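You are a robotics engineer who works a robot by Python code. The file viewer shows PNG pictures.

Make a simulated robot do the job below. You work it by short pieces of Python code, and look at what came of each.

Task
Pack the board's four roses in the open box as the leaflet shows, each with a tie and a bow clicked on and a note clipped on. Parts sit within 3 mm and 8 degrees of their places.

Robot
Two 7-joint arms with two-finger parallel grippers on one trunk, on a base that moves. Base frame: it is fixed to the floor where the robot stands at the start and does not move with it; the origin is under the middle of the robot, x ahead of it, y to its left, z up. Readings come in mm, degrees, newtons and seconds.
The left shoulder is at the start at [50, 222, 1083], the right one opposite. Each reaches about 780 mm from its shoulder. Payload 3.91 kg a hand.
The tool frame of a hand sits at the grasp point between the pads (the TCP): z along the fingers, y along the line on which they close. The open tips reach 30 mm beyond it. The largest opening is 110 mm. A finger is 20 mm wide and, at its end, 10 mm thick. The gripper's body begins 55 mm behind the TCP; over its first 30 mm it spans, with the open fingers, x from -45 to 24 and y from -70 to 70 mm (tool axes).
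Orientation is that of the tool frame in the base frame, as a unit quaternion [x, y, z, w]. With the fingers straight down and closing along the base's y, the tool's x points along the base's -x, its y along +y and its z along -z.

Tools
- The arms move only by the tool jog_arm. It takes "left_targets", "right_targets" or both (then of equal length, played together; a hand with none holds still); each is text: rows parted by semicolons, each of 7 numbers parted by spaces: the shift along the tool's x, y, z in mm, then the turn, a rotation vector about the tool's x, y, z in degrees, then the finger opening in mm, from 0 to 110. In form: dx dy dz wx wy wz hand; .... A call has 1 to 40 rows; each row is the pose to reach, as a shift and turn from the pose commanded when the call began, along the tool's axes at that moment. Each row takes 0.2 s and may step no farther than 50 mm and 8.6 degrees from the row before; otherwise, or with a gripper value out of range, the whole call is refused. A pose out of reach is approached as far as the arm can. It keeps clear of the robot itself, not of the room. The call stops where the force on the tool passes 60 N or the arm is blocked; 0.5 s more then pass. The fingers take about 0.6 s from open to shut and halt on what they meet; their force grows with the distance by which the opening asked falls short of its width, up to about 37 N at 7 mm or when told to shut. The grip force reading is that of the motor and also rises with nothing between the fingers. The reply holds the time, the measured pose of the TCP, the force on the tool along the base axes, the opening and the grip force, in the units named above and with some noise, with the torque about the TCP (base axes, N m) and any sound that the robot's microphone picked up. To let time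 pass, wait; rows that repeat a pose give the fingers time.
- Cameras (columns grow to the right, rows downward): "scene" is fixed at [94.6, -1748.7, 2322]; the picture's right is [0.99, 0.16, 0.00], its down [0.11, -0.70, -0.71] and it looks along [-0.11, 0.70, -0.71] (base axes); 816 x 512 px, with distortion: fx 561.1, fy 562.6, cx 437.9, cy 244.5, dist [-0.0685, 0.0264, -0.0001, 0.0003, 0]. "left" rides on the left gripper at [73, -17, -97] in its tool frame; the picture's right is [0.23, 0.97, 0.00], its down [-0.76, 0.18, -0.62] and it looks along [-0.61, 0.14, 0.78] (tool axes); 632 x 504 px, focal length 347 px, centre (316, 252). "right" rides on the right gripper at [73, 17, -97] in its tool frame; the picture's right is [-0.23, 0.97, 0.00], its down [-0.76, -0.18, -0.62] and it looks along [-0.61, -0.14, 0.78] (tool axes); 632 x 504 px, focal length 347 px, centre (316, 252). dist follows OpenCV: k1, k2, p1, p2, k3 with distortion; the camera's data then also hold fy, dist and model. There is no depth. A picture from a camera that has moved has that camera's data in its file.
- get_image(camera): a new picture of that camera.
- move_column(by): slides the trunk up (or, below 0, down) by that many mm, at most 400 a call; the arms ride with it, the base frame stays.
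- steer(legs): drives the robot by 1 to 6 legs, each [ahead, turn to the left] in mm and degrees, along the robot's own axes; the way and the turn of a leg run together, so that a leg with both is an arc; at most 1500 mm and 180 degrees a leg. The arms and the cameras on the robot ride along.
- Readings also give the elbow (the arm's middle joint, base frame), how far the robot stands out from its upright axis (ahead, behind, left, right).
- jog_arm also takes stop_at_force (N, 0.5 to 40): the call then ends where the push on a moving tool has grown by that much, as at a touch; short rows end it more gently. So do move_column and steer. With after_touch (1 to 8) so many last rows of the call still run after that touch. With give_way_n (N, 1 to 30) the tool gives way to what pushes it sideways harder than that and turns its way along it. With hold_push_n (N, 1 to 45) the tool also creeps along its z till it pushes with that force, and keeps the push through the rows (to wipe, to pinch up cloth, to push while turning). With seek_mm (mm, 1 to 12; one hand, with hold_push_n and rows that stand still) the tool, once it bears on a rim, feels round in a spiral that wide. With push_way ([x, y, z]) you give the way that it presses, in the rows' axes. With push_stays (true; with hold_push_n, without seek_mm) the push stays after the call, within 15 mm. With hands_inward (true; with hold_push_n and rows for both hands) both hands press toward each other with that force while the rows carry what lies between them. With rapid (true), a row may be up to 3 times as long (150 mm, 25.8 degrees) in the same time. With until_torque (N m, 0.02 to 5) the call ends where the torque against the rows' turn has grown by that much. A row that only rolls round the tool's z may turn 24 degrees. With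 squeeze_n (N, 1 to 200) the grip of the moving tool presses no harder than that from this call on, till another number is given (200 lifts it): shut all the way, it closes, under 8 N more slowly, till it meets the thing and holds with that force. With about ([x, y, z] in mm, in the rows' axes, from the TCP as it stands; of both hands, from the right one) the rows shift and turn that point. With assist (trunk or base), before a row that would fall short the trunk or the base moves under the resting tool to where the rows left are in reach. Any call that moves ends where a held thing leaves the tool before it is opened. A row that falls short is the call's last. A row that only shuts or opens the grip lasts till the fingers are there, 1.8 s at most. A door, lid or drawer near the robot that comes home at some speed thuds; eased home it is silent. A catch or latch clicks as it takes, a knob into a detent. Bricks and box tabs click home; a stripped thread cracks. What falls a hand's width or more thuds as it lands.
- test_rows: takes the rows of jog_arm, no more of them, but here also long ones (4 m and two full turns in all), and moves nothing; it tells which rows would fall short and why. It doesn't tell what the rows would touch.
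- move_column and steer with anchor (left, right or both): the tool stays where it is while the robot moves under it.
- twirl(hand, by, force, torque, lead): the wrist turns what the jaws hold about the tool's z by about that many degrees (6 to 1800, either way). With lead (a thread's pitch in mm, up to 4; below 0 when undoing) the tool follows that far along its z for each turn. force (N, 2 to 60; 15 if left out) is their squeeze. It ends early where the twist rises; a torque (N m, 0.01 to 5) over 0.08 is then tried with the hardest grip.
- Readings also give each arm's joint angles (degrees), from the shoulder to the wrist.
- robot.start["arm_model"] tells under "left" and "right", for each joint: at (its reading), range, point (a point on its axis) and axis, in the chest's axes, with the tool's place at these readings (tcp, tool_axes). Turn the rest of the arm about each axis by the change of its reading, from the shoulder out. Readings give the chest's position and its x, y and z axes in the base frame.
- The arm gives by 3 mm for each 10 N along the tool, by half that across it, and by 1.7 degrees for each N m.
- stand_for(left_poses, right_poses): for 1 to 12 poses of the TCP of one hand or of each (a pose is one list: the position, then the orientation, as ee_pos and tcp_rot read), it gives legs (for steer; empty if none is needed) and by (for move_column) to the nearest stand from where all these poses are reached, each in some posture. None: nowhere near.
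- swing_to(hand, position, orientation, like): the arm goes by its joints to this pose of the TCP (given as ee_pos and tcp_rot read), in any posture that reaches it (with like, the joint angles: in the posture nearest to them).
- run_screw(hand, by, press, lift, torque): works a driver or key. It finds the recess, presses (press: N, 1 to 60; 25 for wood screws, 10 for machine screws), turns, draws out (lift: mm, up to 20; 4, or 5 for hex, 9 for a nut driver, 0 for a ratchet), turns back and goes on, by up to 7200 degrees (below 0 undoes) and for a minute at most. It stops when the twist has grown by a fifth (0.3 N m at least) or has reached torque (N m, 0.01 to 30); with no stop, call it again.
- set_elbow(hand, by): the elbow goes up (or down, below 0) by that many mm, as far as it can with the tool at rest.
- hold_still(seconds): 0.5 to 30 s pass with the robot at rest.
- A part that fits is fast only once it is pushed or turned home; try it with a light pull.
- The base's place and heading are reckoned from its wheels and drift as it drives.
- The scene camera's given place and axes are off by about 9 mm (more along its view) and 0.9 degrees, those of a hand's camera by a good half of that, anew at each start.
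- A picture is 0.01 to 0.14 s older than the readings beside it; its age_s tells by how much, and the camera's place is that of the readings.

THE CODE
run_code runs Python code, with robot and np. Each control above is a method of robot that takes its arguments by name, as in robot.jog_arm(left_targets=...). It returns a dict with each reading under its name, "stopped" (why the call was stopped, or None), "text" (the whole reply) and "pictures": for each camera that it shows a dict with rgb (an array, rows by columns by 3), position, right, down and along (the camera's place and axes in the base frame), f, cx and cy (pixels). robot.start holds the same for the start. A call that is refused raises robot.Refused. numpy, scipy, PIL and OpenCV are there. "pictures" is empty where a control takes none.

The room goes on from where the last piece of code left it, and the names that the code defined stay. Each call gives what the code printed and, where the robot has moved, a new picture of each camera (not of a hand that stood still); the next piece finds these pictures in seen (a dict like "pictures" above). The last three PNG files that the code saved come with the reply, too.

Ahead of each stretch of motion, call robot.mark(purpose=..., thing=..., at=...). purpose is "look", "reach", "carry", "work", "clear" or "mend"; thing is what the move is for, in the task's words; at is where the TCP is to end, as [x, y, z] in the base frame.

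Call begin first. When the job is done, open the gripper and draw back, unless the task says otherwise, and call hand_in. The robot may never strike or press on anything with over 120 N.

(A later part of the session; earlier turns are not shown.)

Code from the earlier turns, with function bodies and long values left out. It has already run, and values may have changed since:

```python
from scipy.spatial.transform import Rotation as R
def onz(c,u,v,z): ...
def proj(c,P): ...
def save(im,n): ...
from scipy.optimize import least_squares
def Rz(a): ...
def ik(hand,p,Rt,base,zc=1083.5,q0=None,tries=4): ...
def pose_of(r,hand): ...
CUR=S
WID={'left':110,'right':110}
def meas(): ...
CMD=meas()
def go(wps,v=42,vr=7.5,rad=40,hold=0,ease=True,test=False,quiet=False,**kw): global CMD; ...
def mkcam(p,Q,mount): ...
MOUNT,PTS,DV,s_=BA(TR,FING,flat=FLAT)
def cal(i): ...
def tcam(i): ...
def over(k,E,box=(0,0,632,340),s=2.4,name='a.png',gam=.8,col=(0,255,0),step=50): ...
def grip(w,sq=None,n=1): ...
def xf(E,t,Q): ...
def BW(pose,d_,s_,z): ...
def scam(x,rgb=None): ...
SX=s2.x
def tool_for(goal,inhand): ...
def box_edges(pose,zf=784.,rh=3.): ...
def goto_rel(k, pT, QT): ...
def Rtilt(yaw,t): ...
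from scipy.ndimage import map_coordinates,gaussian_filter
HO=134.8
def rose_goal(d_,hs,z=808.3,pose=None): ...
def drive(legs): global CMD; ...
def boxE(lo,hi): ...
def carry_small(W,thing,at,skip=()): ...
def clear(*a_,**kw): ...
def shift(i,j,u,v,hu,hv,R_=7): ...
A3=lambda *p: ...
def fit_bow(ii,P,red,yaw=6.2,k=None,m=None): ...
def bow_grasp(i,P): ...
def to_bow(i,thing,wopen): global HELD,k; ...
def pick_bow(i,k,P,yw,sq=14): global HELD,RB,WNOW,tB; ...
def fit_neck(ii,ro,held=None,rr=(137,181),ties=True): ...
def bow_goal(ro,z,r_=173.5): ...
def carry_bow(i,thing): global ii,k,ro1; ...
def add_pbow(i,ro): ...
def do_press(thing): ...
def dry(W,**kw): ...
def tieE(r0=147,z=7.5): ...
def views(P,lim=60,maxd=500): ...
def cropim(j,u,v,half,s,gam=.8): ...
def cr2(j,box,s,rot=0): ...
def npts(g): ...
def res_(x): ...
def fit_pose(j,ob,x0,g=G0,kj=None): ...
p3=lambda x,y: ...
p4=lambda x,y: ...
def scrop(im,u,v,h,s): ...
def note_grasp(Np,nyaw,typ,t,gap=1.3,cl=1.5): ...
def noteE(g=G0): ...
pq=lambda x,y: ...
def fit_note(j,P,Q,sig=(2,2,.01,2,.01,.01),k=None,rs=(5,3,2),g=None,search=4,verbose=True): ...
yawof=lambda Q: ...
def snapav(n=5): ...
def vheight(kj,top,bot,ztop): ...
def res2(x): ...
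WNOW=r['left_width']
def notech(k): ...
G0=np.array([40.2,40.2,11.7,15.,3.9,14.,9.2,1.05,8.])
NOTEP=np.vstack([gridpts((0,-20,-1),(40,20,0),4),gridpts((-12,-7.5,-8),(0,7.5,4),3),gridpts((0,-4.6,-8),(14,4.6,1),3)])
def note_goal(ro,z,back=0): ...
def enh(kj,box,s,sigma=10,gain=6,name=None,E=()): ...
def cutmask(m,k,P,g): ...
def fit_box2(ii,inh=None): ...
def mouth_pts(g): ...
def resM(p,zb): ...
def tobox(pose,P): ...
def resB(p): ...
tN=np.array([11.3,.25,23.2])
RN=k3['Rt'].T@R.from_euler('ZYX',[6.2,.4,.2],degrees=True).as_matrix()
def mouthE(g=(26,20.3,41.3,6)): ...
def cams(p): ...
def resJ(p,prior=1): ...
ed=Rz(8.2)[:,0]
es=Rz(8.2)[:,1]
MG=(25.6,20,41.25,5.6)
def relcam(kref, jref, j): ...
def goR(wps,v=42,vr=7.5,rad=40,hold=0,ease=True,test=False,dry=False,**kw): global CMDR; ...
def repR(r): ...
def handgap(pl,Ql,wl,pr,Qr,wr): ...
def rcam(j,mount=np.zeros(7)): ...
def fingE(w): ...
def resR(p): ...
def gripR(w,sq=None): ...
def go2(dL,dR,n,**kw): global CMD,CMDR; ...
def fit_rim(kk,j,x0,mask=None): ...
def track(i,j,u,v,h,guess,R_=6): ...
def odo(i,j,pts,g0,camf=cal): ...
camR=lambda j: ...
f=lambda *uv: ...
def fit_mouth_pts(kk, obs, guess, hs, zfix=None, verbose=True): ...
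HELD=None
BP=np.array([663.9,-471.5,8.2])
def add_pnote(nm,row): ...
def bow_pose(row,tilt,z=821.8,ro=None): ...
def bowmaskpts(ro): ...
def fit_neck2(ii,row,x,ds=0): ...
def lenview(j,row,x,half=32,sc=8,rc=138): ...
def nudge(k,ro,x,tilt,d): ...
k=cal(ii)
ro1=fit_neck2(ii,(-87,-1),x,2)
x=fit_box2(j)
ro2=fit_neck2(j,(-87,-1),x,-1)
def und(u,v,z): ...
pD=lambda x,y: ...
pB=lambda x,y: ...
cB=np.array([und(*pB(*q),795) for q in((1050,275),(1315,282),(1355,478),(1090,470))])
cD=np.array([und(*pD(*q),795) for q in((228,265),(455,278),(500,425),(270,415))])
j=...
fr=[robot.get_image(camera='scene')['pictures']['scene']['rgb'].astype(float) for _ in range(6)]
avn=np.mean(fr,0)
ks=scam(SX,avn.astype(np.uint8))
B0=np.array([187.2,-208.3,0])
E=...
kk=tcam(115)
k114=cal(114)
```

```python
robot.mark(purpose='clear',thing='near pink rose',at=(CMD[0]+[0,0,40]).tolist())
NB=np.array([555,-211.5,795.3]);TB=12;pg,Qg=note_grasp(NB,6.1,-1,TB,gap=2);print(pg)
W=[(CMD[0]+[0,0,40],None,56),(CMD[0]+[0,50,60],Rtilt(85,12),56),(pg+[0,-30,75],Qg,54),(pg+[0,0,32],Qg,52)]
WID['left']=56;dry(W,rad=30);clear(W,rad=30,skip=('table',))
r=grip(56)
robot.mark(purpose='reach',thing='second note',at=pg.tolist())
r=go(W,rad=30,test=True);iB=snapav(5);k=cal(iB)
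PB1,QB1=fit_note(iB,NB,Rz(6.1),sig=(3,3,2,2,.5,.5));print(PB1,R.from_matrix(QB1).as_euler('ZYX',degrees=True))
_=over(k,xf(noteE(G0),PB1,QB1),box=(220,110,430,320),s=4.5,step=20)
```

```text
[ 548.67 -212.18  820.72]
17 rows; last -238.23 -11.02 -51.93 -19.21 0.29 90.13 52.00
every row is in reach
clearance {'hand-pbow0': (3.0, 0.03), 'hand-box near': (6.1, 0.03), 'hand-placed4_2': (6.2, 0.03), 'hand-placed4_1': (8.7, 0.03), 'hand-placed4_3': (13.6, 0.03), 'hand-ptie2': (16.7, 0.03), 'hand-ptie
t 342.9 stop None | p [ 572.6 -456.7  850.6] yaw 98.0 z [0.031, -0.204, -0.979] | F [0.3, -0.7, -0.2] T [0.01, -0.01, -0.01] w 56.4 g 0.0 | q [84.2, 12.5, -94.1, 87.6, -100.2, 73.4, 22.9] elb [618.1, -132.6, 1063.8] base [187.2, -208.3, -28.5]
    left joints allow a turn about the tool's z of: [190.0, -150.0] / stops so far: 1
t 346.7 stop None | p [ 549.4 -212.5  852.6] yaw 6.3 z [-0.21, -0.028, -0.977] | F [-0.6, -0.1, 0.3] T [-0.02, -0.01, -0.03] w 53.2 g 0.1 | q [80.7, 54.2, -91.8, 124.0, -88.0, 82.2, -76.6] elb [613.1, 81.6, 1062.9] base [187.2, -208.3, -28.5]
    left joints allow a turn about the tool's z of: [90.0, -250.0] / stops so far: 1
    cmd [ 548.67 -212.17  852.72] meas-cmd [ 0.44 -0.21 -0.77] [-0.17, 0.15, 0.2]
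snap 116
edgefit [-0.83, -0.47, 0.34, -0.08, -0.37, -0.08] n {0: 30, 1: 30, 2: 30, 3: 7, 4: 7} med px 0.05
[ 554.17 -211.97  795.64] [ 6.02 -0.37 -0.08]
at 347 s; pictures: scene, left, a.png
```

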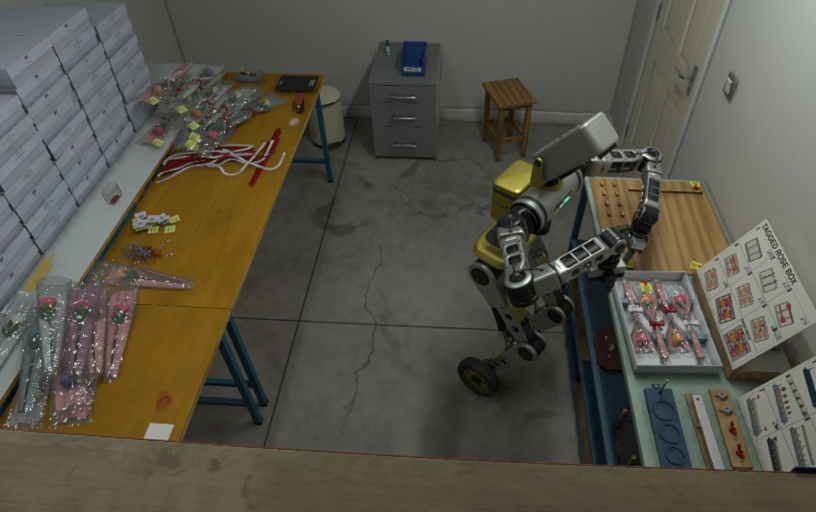

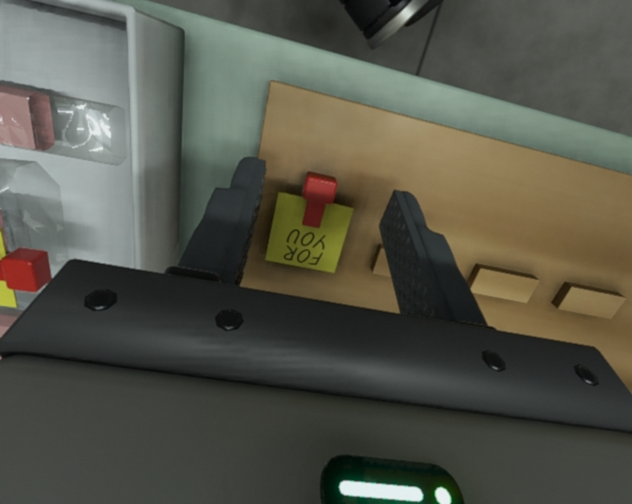

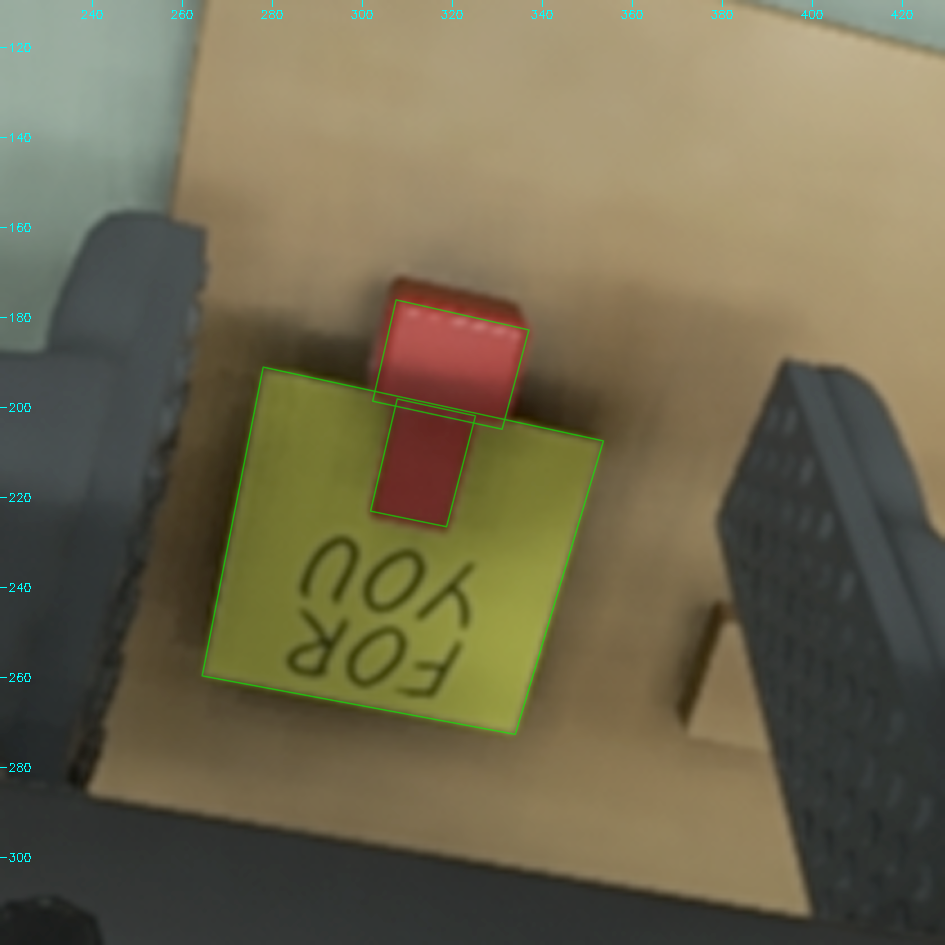

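```python
def pick_note(k,P,Q,typ,t,wopen=45,roll=0):
    global tN,RN,HELD,WNOW,ipre,ipost
    pg,Qg=note_grasp(P,yawof(Q),typ,t,gap=2.2,cl=1.8)
    if roll:
        A=R.from_rotvec(Q[:,0]*roll,degrees=True).as_matrix();c_=P+Q@[-6,0,-2];pg=c_+A@(pg-c_)+[0,0,abs(np.radians(roll))*12];Qg=A@Qg
    p,Qc=goto_rel(k,pg,Qg)
    r=go([(p+[0,0,16],Qc,wopen+1),(p,Qc,wopen)],v=11,rad=4,quiet=True);print('F',r['left_wrist_force'])
    ipre=snapav(6);k2=cal(ipre)
    P2,Q2=fit_note(ipre,k2['tcp']+Qg@k2['Rt'].T@(P-pg),Q,sig=(3,3,2,2,.5,.5),search=0)
    tN=k2['Rt'].T@(P2-k2['tcp']);print('in hand',tN,'planned',Qg.T@(P-pg),R.from_matrix(Q2).as_euler('ZYX',degrees=True))
    assert np.abs(tN-Qg.T@(P-pg)).max()<1.8
    RN=k2['Rt'].T@Rz(yawof(Q2))
    r=grip(0,25);WNOW=r['left_width'];assert 14<WNOW<16.5
    ipost=snapav(6);tN[1]=0.2;HELD=NOTEP@RN.T+tN
pick_note(k,PB1,QB1,-1,TB)
kk=cal(ipost);_=over(kk,xf(xf(noteE(G0),tN,RN),kk['tcp'],kk['Rt']),box=(230,130,410,310),s=5,step=20,gam=.6)
print(R.from_matrix(Rtilt(0,TB)@RN).as_euler('ZYX',degrees=True))
```

```text
cmd [ 547.1  -212.45  822.03] meas-cmd [-0.62  0.27 -0.66] [-0.16, 0.03, 0.05]
F [0.9, -0.3, -0.3]
snap 117
edgefit [0.8, -0.11, -0.77, 0.05, 0.02, -0.0] n {0: 27, 1: 27, 3: 7, 4: 7} med px 0.07
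in hand [-12.75  -0.09  24.28] planned [-11.84   0.    23.68] [ 6.07 -0.35 -0.08]
t 349.8 stop None | p [ 546.2 -212.2  822.5] yaw 5.9 z [-0.206, -0.023, -0.978] | F [-0.4, -0.8, 0.0] T [-0.01, -0.02, 0.02] w 14.9 g 23.8 | q [77.1, 53.3, -93.9, 122.7, -92.7, 79.3, -77.0] elb [610.1, 73.0, 1050.5] base [187.2, -208.3, -28.5]
    left joints allow a turn about the tool's z of: [90.0, -250.0] / stops so far: 1
snap 118
[0.11 0.02 0.1 ]
at 350 s; pictures: scene, left, a.png
```

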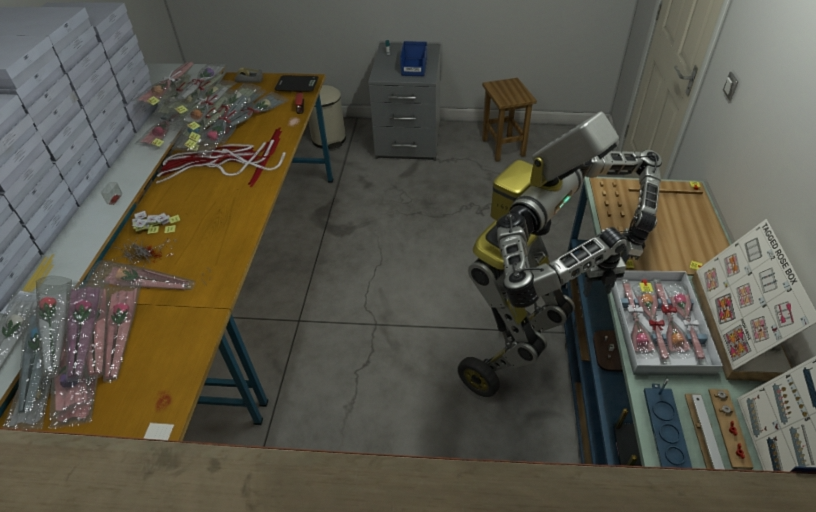

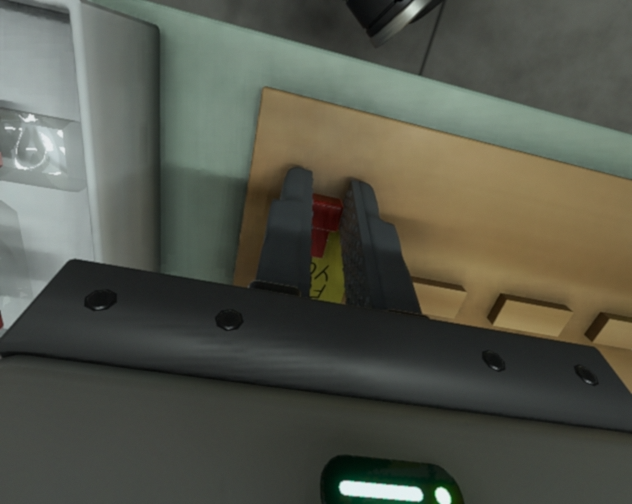

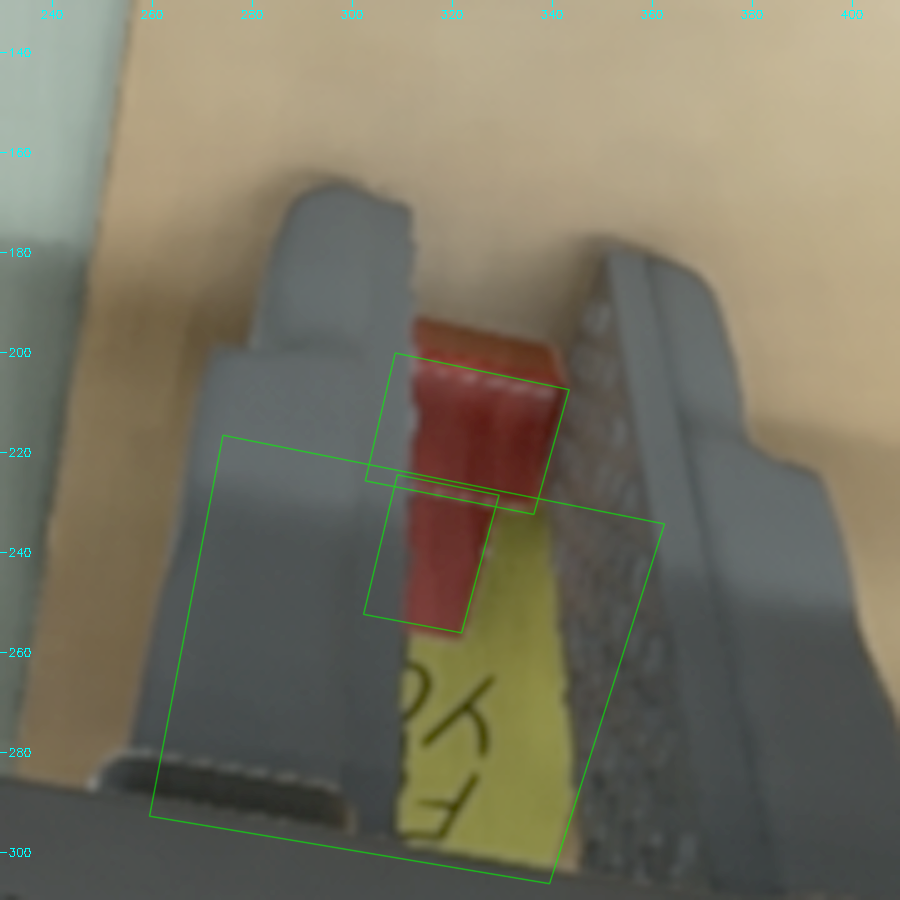

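```python
print('text shift',shift(ipre,ipost,326,280,11,14),'tongue',shift(ipre,ipost,321,254,7,7))
roB=rose_goal(-87,-1,810.3);robot.mark(purpose='carry',thing='note onto the near pink rose',at=tool_for(note_goal(roB,832,0),(tN,RN))[0].tolist())
r=go([(CMD[0]+[0,0,40],None,None),(CMD[0]+[15,0,85],None,None)],rad=20,test=True)
r=drive([[0,-55.5]])
print(CMD,meas())
```

```text
text shift [0.34 0.31] tongue [1.03 1.79]
t 351.2 stop None | p [ 561.8 -213.2  908.2] yaw 6.0 z [-0.206, -0.023, -0.978] | F [-0.1, 0.8, 0.4] T [0.03, 0.01, 0.0] w 14.9 g 24.0 | q [89.0, 54.8, -88.2, 122.6, -78.4, 88.5, -77.9] elb [613.3, 77.8, 1090.4] base [187.2, -208.3, -28.5]
    left joints allow a turn about the tool's z of: [90.0, -250.0] / stops so far: 1
    cmd [ 562.1  -212.45  907.03] meas-cmd [0.16 0.28 0.87] [-0.08, 0.09, 0.13]
t 354.3 stop None | p [ 396.2 -518.2  907.1] yaw -49.4 z [-0.134, 0.156, -0.979] | F [-0.2, -0.4, -0.9] T [-0.01, 0.01, 0.01] w 14.9 g 23.8 | q [88.8, 54.7, -88.1, 122.6, -78.4, 88.6, -77.9] elb [664.9, -395.1, 1086.1] base [189.5, -208.3, -83.7]
    stops so far: 1
    cmd [ 396.18 -517.46  906.35]
(array([ 396.18, -517.46,  906.35]), array([[-0.64,  0.76, -0.13],
       [ 0.74,  0.65,  0.16],
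       [ 0.21,  0.  , -0.98]])) (array([ 396.18, -517.46,  906.35]), array([[-0.64,  0.76, -0.13],
       [ 0.74,  0.65,  0.16],
       [ 0.21,  0.  , -0.98]]))
at 354 s; pictures: scene, right, left
```

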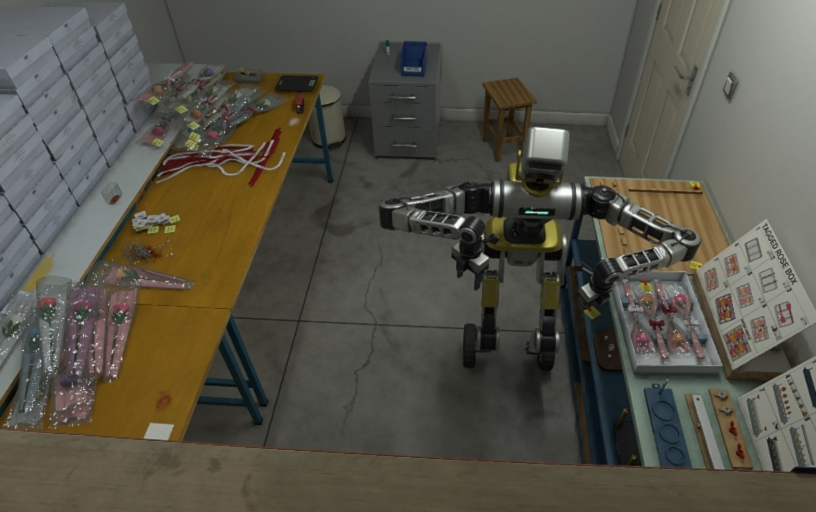

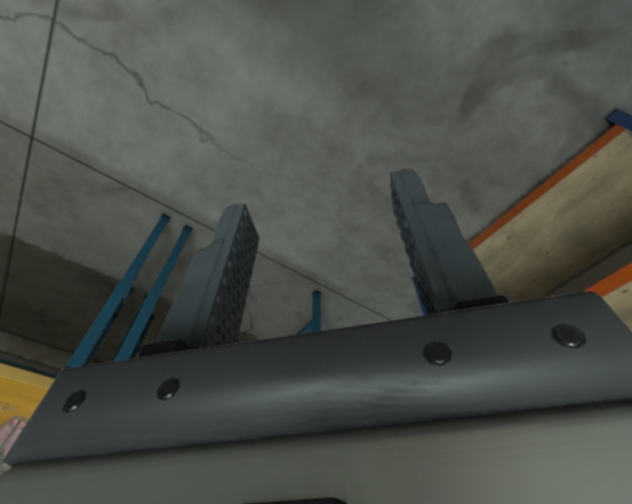

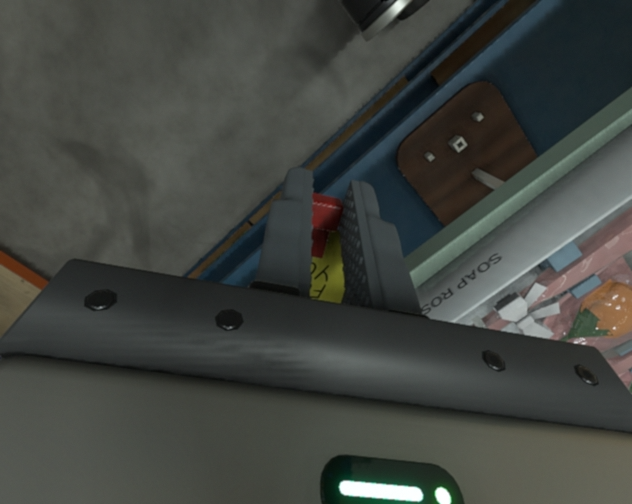

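```python
CMDR=pose_of(CUR,'right')
pT,QT=tool_for(note_goal(roB,858,20),(tN,RN));print(pT,QT[:,2])
W=[(pT+[-15,0,18],QT,None),(pT,QT,None)]
ii=carry_small(W,'note onto the near pink rose',tool_for(note_goal(roB,832,0),(tN,RN))[0])
ii=snapav(12);k=cal(ii)
def notemask(kk,g=3):return cutmask(np.ones((504,632),np.uint8),kk,(NOTEP@RN.T+tN)@kk['Rt'].T+kk['tcp'],g)
x=fit_rim(k,ii,[*BP,0],notemask(k))
E=box_edges(x[:3])[8:12]
for row in ((-87,-1),(29,-1)):E+=xf(mouthE(MG),BW(x,row[0],-145.8,830.5+x[3]),Rz(x[2]+90))
a=enh(k,(60,80,500,320),3.6,sigma=12,gain=6,E=E);save(a,'a.png')
```

```text
[ 602.52 -654.56  884.4 ] [ 0.03 -0.21 -0.98]
clearance {'load-placed2_0': (20.9, 1.0), 'hand-box right': (24.0, 1.0), 'load-box right': (24.1, 1.0), 'hand-box near': (33.3, 1.0), 'load-box near': (33.7, 1.0), 'hand-placed2_0': (33.8, 1.0)}
t 359.4 stop None | p [ 601.1 -655.2  886. ] yaw 97.8 z [0.031, -0.212, -0.977] | F [1.2, -0.1, 0.5] T [0.02, 0.01, 0.02] w 14.9 g 23.2 | q [87.3, 65.7, -90.0, 95.2, -97.9, 77.2, 32.0] elb [690.9, -345.3, 1082.0] base [189.5, -208.3, -83.7]
    left joints allow a turn about the tool's z of: [200.0, -140.0] / stops so far: 1
    cmd [ 602.52 -654.56  884.4 ] meas-cmd [-1.53  0.51  1.03] [-0.37, -0.03, -0.17]
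snap 119
snap 120
edgefit [610.88, -463.94, 8.97, -116.29] n {0: 12, 3: 21, 4: 43, 5: 81} med px 0.59
at 359 s; pictures: scene, left, a.png
```

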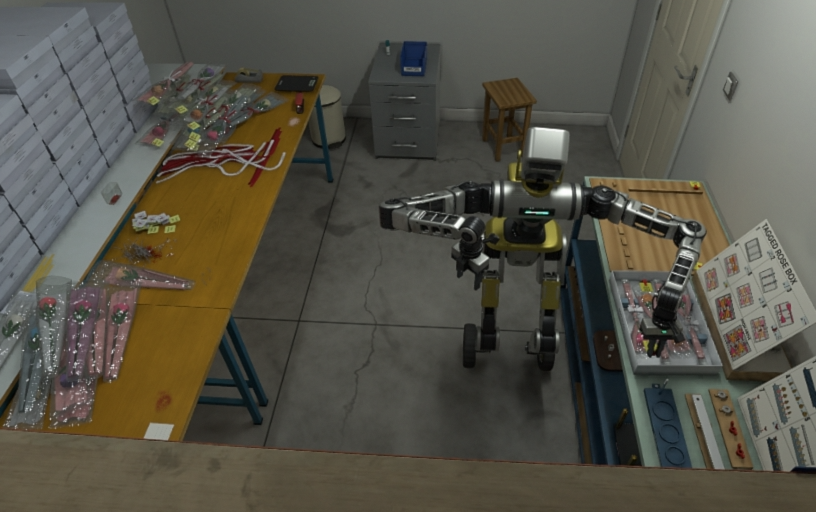

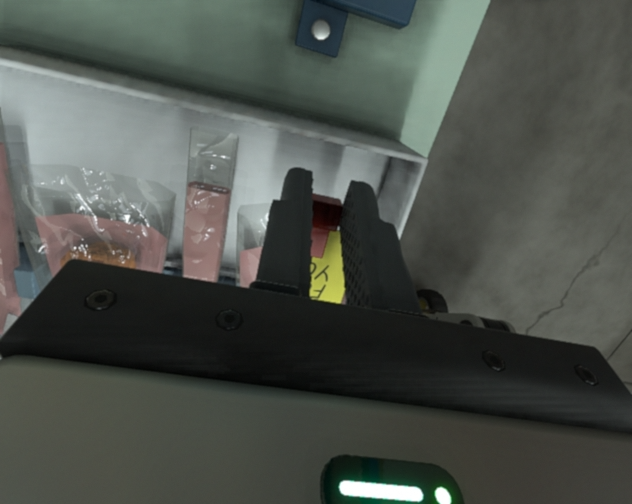

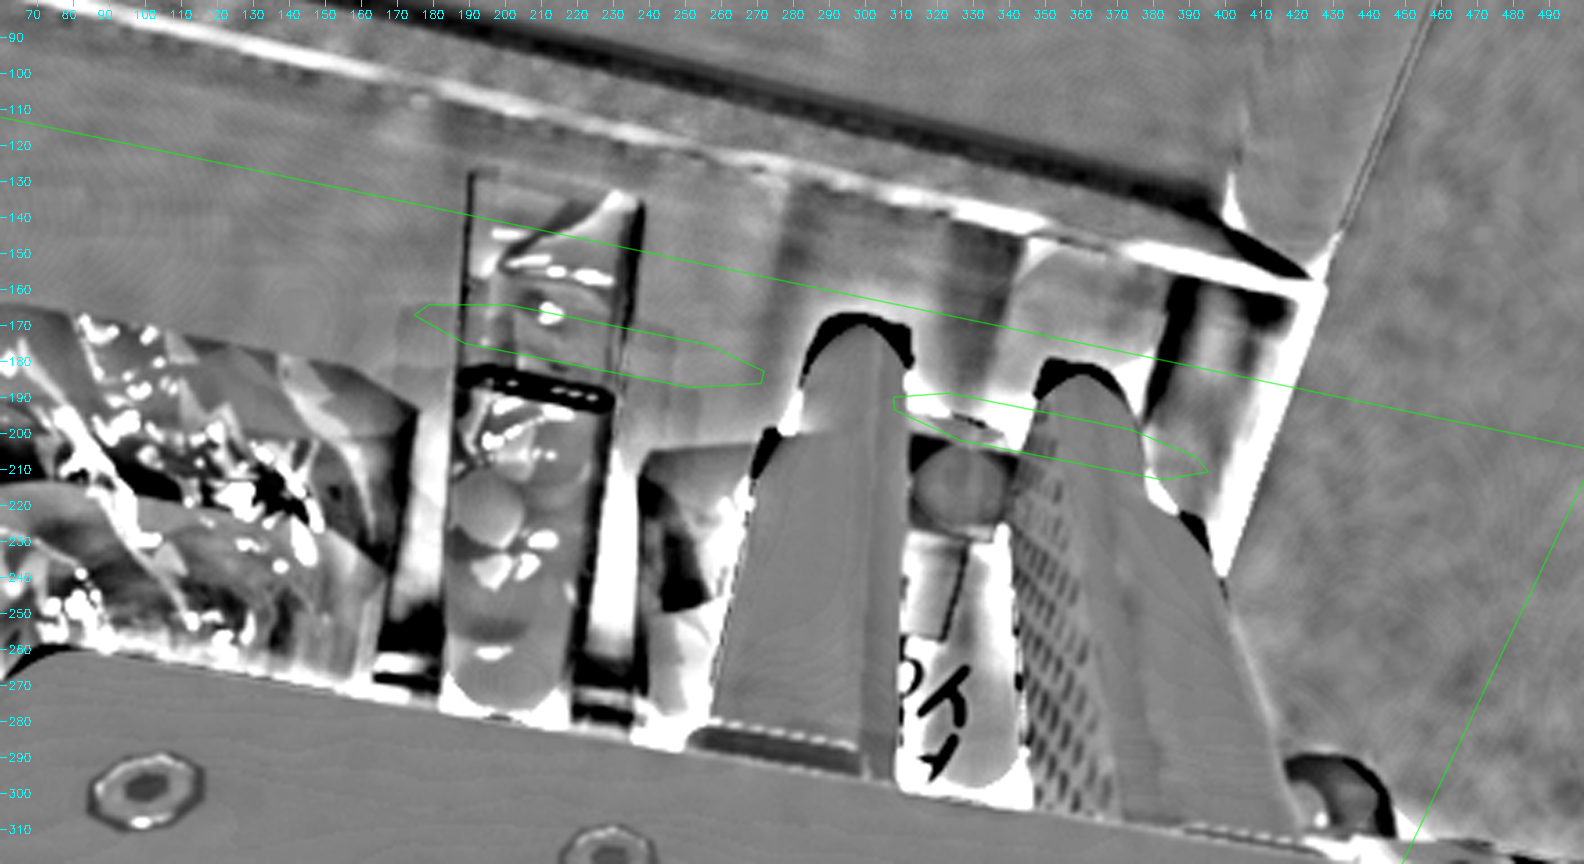

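```python
x=np.r_[BP,0];E=[(BW(x,-HO,-199.5,833.5),BW(x,HO,-199.5,833.5)),(BW(x,-HO,-199.5,833.5),BW(x,-HO,0,833.5))]
for row in ((-87,-1),(29,-1)):E+=xf(mouthE(MG),BW(x,row[0],-145.8,830.5+x[3]),Rz(x[2]+90))
t,Q=rose_goal(-29,1,810.3);E+=xf([(A3(299.7,-9,8),A3(299.7,9,8)),(A3(329.3,-9,8.5),A3(329.3,9,8.5))],t,Q)
a=enh(k,(0,110,290,260),6,sigma=12,gain=6,E=E);b=over(k,[],box=(0,110,290,260),s=6,step=10,gam=1.1,name=None);save(np.vstack([a,b]),'a.png')
_=over(k,E,box=(250,100,450,260),s=6,step=10,gam=.8,name='b.png')
```

```text
at 359 s; pictures: a.png, b.png
```

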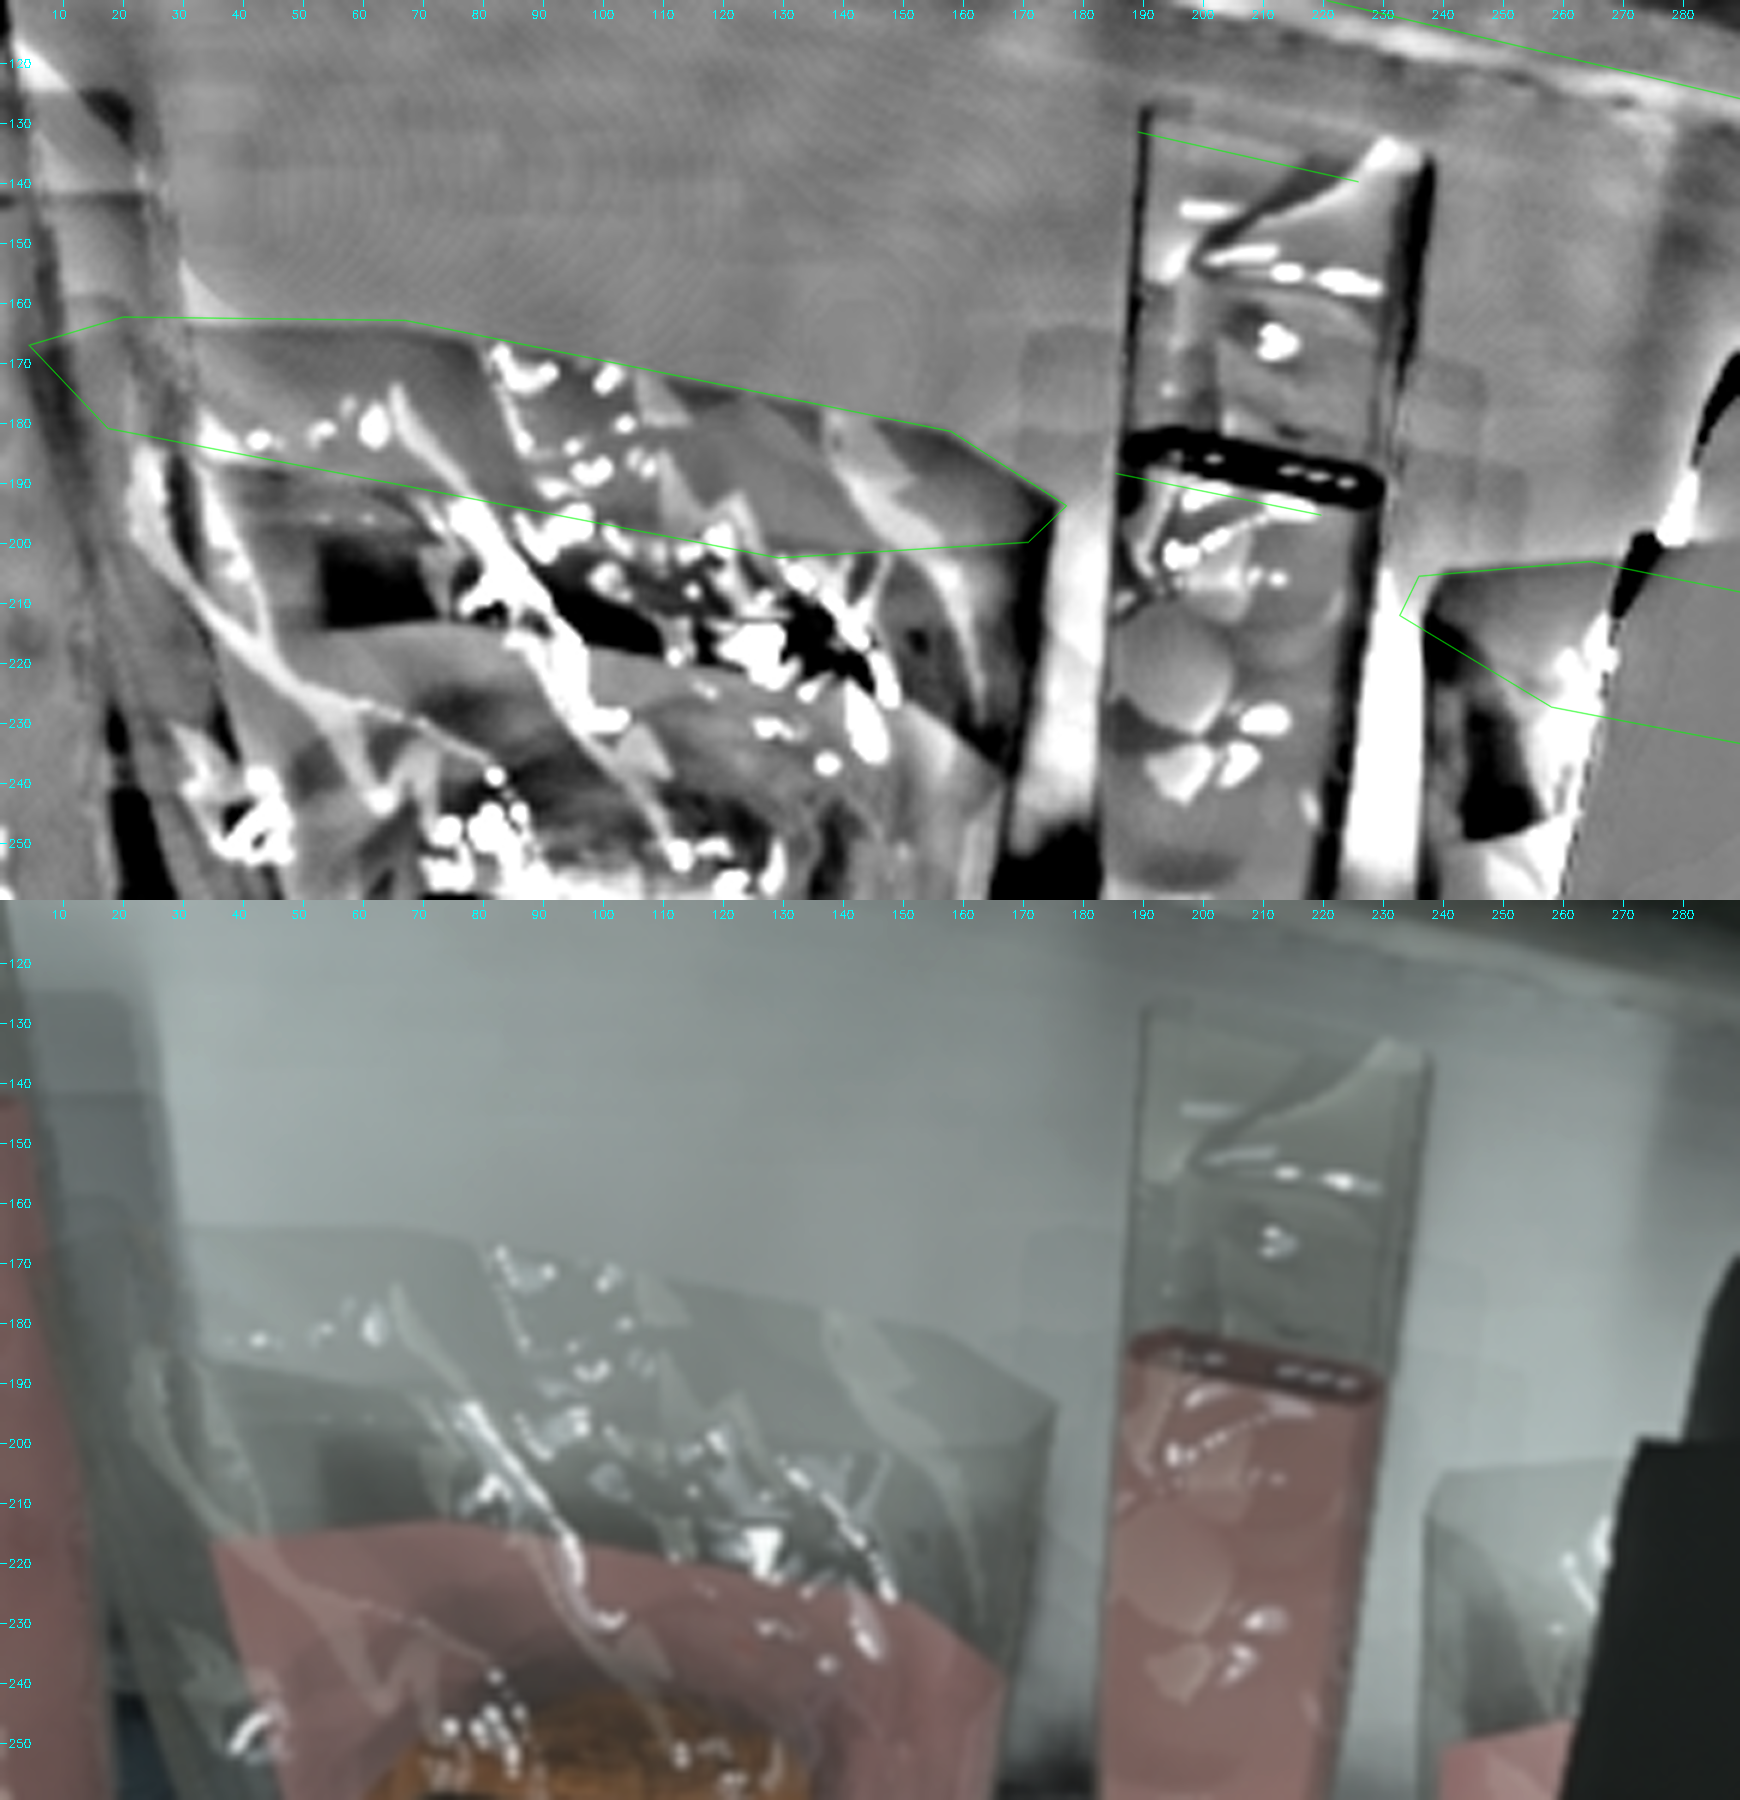

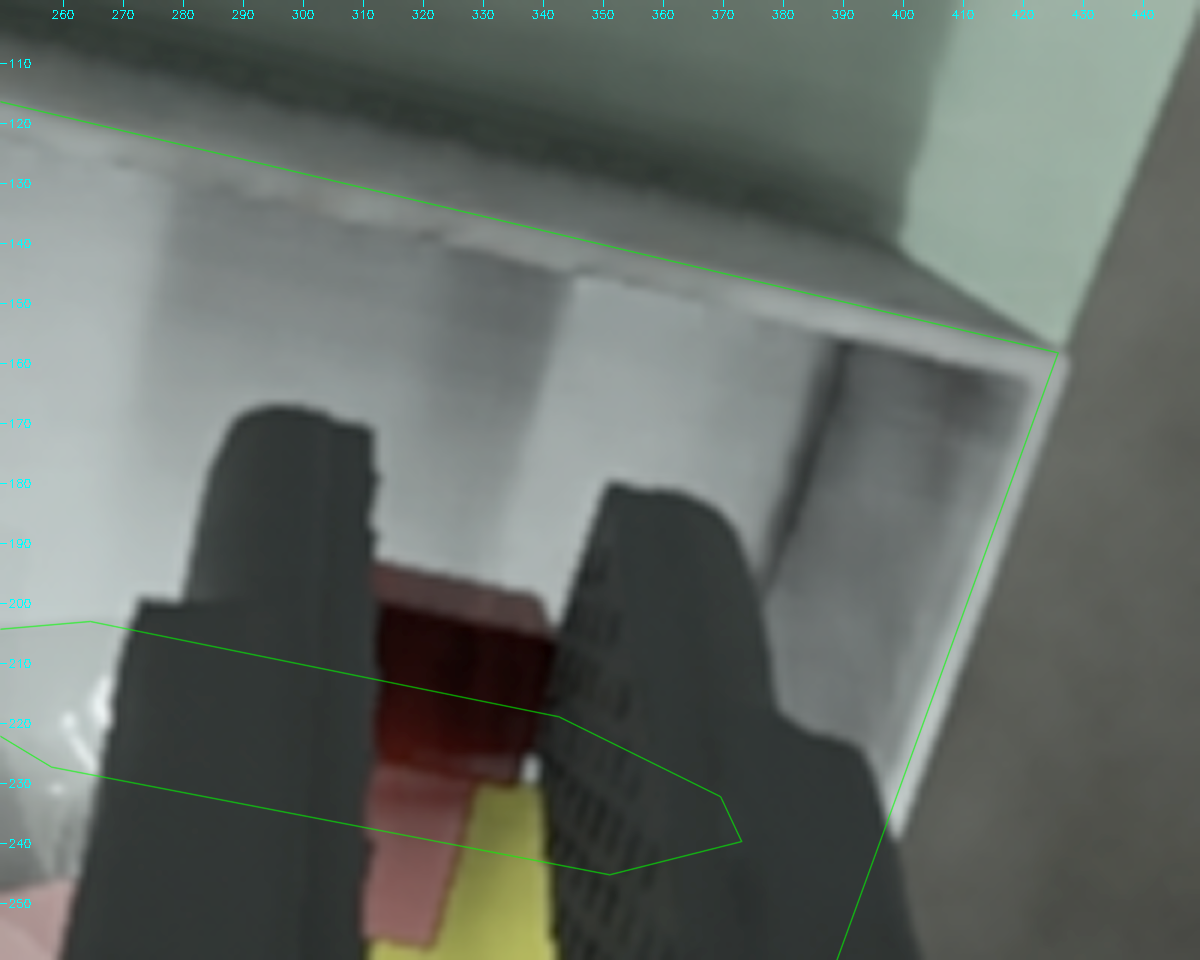

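```python
def rim_pts(kk,x,segs,r_=4):
    # subpixel points on outer rim edges; segs: (axis,value,from,to)
    g=gaussian_filter(kk['rgb'].astype(float).mean(2),.7);out=[]
    for ax_,val,a0,a1 in segs:
        for t in np.linspace(a0,a1,12):
            P_=lambda e,tt=t:BW(x,*((val+e*np.sign(val),tt) if ax_==0 else (tt,val+e*np.sign(val))),833.5+x[3])
            u0=proj(kk,P_(0))[0];tg=proj(kk,P_(0,t+1))[0]-u0;tg/=np.linalg.norm(tg);n=np.array([-tg[1],tg[0]]);n*=np.sign((proj(kk,P_(1))[0]-u0)@n)
            if not(6<u0[0]<625 and 6<u0[1]<498):continue
            ts=np.arange(-r_,r_+.01,.25);pr=np.mean([map_coordinates(g,[u0[1]+ts*n[1]+j*tg[1],u0[0]+ts*n[0]+j*tg[0]],order=1) for j in(-2,-1,0,1,2)],0)
            gr=-(pr[4:]-pr[:-4]);j=gr.argmax()
            if gr[j]<3 or j in(0,len(gr)-1):continue
            wv=np.maximum(gr-gr[j]*.7,0)*(np.abs(np.arange(len(gr))-j)<=5);out.append((ax_,val,u0+n*(wv*ts[2:-2]).sum()/wv.sum()))
    return out
def joint_fit(kk,rims,mouths,x0,hs,s0):
    M=mouth_pts(MG);rows=list(mouths)
    def f(p):
        A=R.from_rotvec([p[4],p[5],0],degrees=True).as_matrix();kc=mkcam(kk['tcp'],A@kk['Rt'],MOUNT);o=[]
        for ax_,val,uv in rims:o.append((tobox(p,onz(kc,*uv,833.5+p[3]))[ax_]-val)/.7)
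        for i,row in enumerate(rows):
            d,s_,dz=p[6+3*i:9+3*i];t=BW(p,d,s_,830.3+p[3]+dz);Q=Rz(p[2]-90*hs)
            for (sg,nm),uv in mouths[row].items():y,z=M[nm];o+=list((proj(kc,t+Q@A3(0,sg*y,z-MG[1]))[0]-uv)/.7)
            o+=[(d-row[0])/1.,(s_-s0)/1.,dz/.3]
        return o+[p[4]/.3,p[5]/.3,p[3]/1.2,(p[0]-x0[0])/2.5,(p[1]-x0[1])/2.5,(p[2]-x0[2])/.5]
    s=least_squares(f,np.r_[x0,0,0,np.ravel([[r[0],s0,0] for r in rows])],loss='soft_l1');sd=np.sqrt(np.diag(np.linalg.inv(s.jac.T@s.jac)))
    print('fit',s.x,'sd dz',round(sd[3],2),'rms',round(np.sqrt(np.mean(s.fun**2)),2));return s.x
x=np.r_[BP,0];rims=rim_pts(k,x,[(1,-199.5,-130,60),(0,-HO,-195,-150)]);print(len(rims))
# for heads at -y the rose's +y side is the near side (picture right)
MO={(29.5,-1):{(-1,'us'):(5,167),(-1,'b'):(68,164),(1,'b'):(157,182),(1,'ls'):(175.7,193.8),(1,'us'):(169.7,200.3),(1,'t'):(130,203)},(-87.7,-1):{(-1,'ls'):(239.7,205.3),(-1,'us'):(236.5,211.5)}}
print(Rz(98.2)[:,1]@ed)
pj=joint_fit(k,rims,MO,x,-1,-145.8)
A=R.from_rotvec([pj[4],pj[5],0],degrees=True).as_matrix();print('note in box',tobox(pj,k['tcp']+A@k['Rt']@tN),R.from_matrix(A@k['Rt']@RN).as_euler('ZYX',degrees=True))
```

```text
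21
-0.9999999999999998
fit [ 662.53 -471.6     8.24   -0.23   -0.01   -0.2    31.03 -145.37   -0.05
  -87.46 -146.34   -0.01] sd dz 0.86 rms 0.53
note in box [ -87.13 -164.48  858.98] [98.09  0.37 -0.12]
at 359 s; pictures: none, as the robot has not moved
```

```python
Pn=tobox(pj,k['tcp']+A@k['Rt']@tN);mo=pj[9:12];ztgt=830.3+pj[3]+2.15
dv=ed*(mo[0]-Pn[0])+[0,0,ztgt-Pn[2]];p0=CMD[0].copy();Qc=R.from_rotvec(Rz(98.2)[:,1]*-.3+[0,0,.1],degrees=True).as_matrix()@CMD[1]
dv=dv-(Qc-CMD[1])@tN;gap=mo[1]-Pn[1];print(dv,gap)
r=go([(p0+dv+[0,0,5],Qc,None),(p0+dv,Qc,None)],v=8,rad=1,quiet=True)
j1=snapav(8)
robot.mark(purpose='work',thing='note onto the near pink rose',at=(CMD[0]+es*(gap+1.3)).tolist())
pS=CMD[0].copy();r=go([(pS+es*(gap-10.5),None,None)],v=2,ease=False,stop_at_force=2.5)
j2=snapav(8)
REF=(k['tcp'],A@k['Rt']);jref=ii
E=[(BW(pj,-HO,-199.5,833.5+pj[3]),BW(pj,HO,-199.5,833.5+pj[3])),(BW(pj,-HO,-199.5,833.5+pj[3]),BW(pj,-HO,0,833.5+pj[3]))]
for i in(0,1):E+=xf(mouthE(MG),BW(pj,pj[6+3*i],pj[7+3*i],830.3+pj[3]),Rz(pj[2]+90))
save(np.vstack([enh(relcam(REF,jref,j),(100,100,480,280),4.5,sigma=12,gain=6,E=E) for j in(j1,j2)]),'a.png')
```

```text
[ -0.29  -0.18 -26.8 ] 18.13620690842012
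    cmd [ 602.23 -654.74  857.59] meas-cmd [-1.45 -0.14  0.21] [-0.11, 0.03, 0.15]
snap 121
t 362.1 stop None | p [ 601.1 -648.1  858.4] yaw 98.2 z [0.033, -0.202, -0.979] | F [-0.5, 0.8, -0.2] T [-0.01, 0.01, 0.02] w 14.9 g 23.9 | q [84.1, 66.2, -91.0, 96.0, -99.6, 74.1, 33.3] elb [693.0, -338.5, 1075.9] base [189.5, -208.3, -83.7]
    left joints allow a turn about the tool's z of: [200.0, -140.0] / stops so far: 1
    cmd [ 601.14 -647.18  857.6 ] meas-cmd [-0.57 -0.11  0.78] [-0.17, -0.02, 0.14]
snap 122
at 362 s; pictures: scene, left, a.png
```

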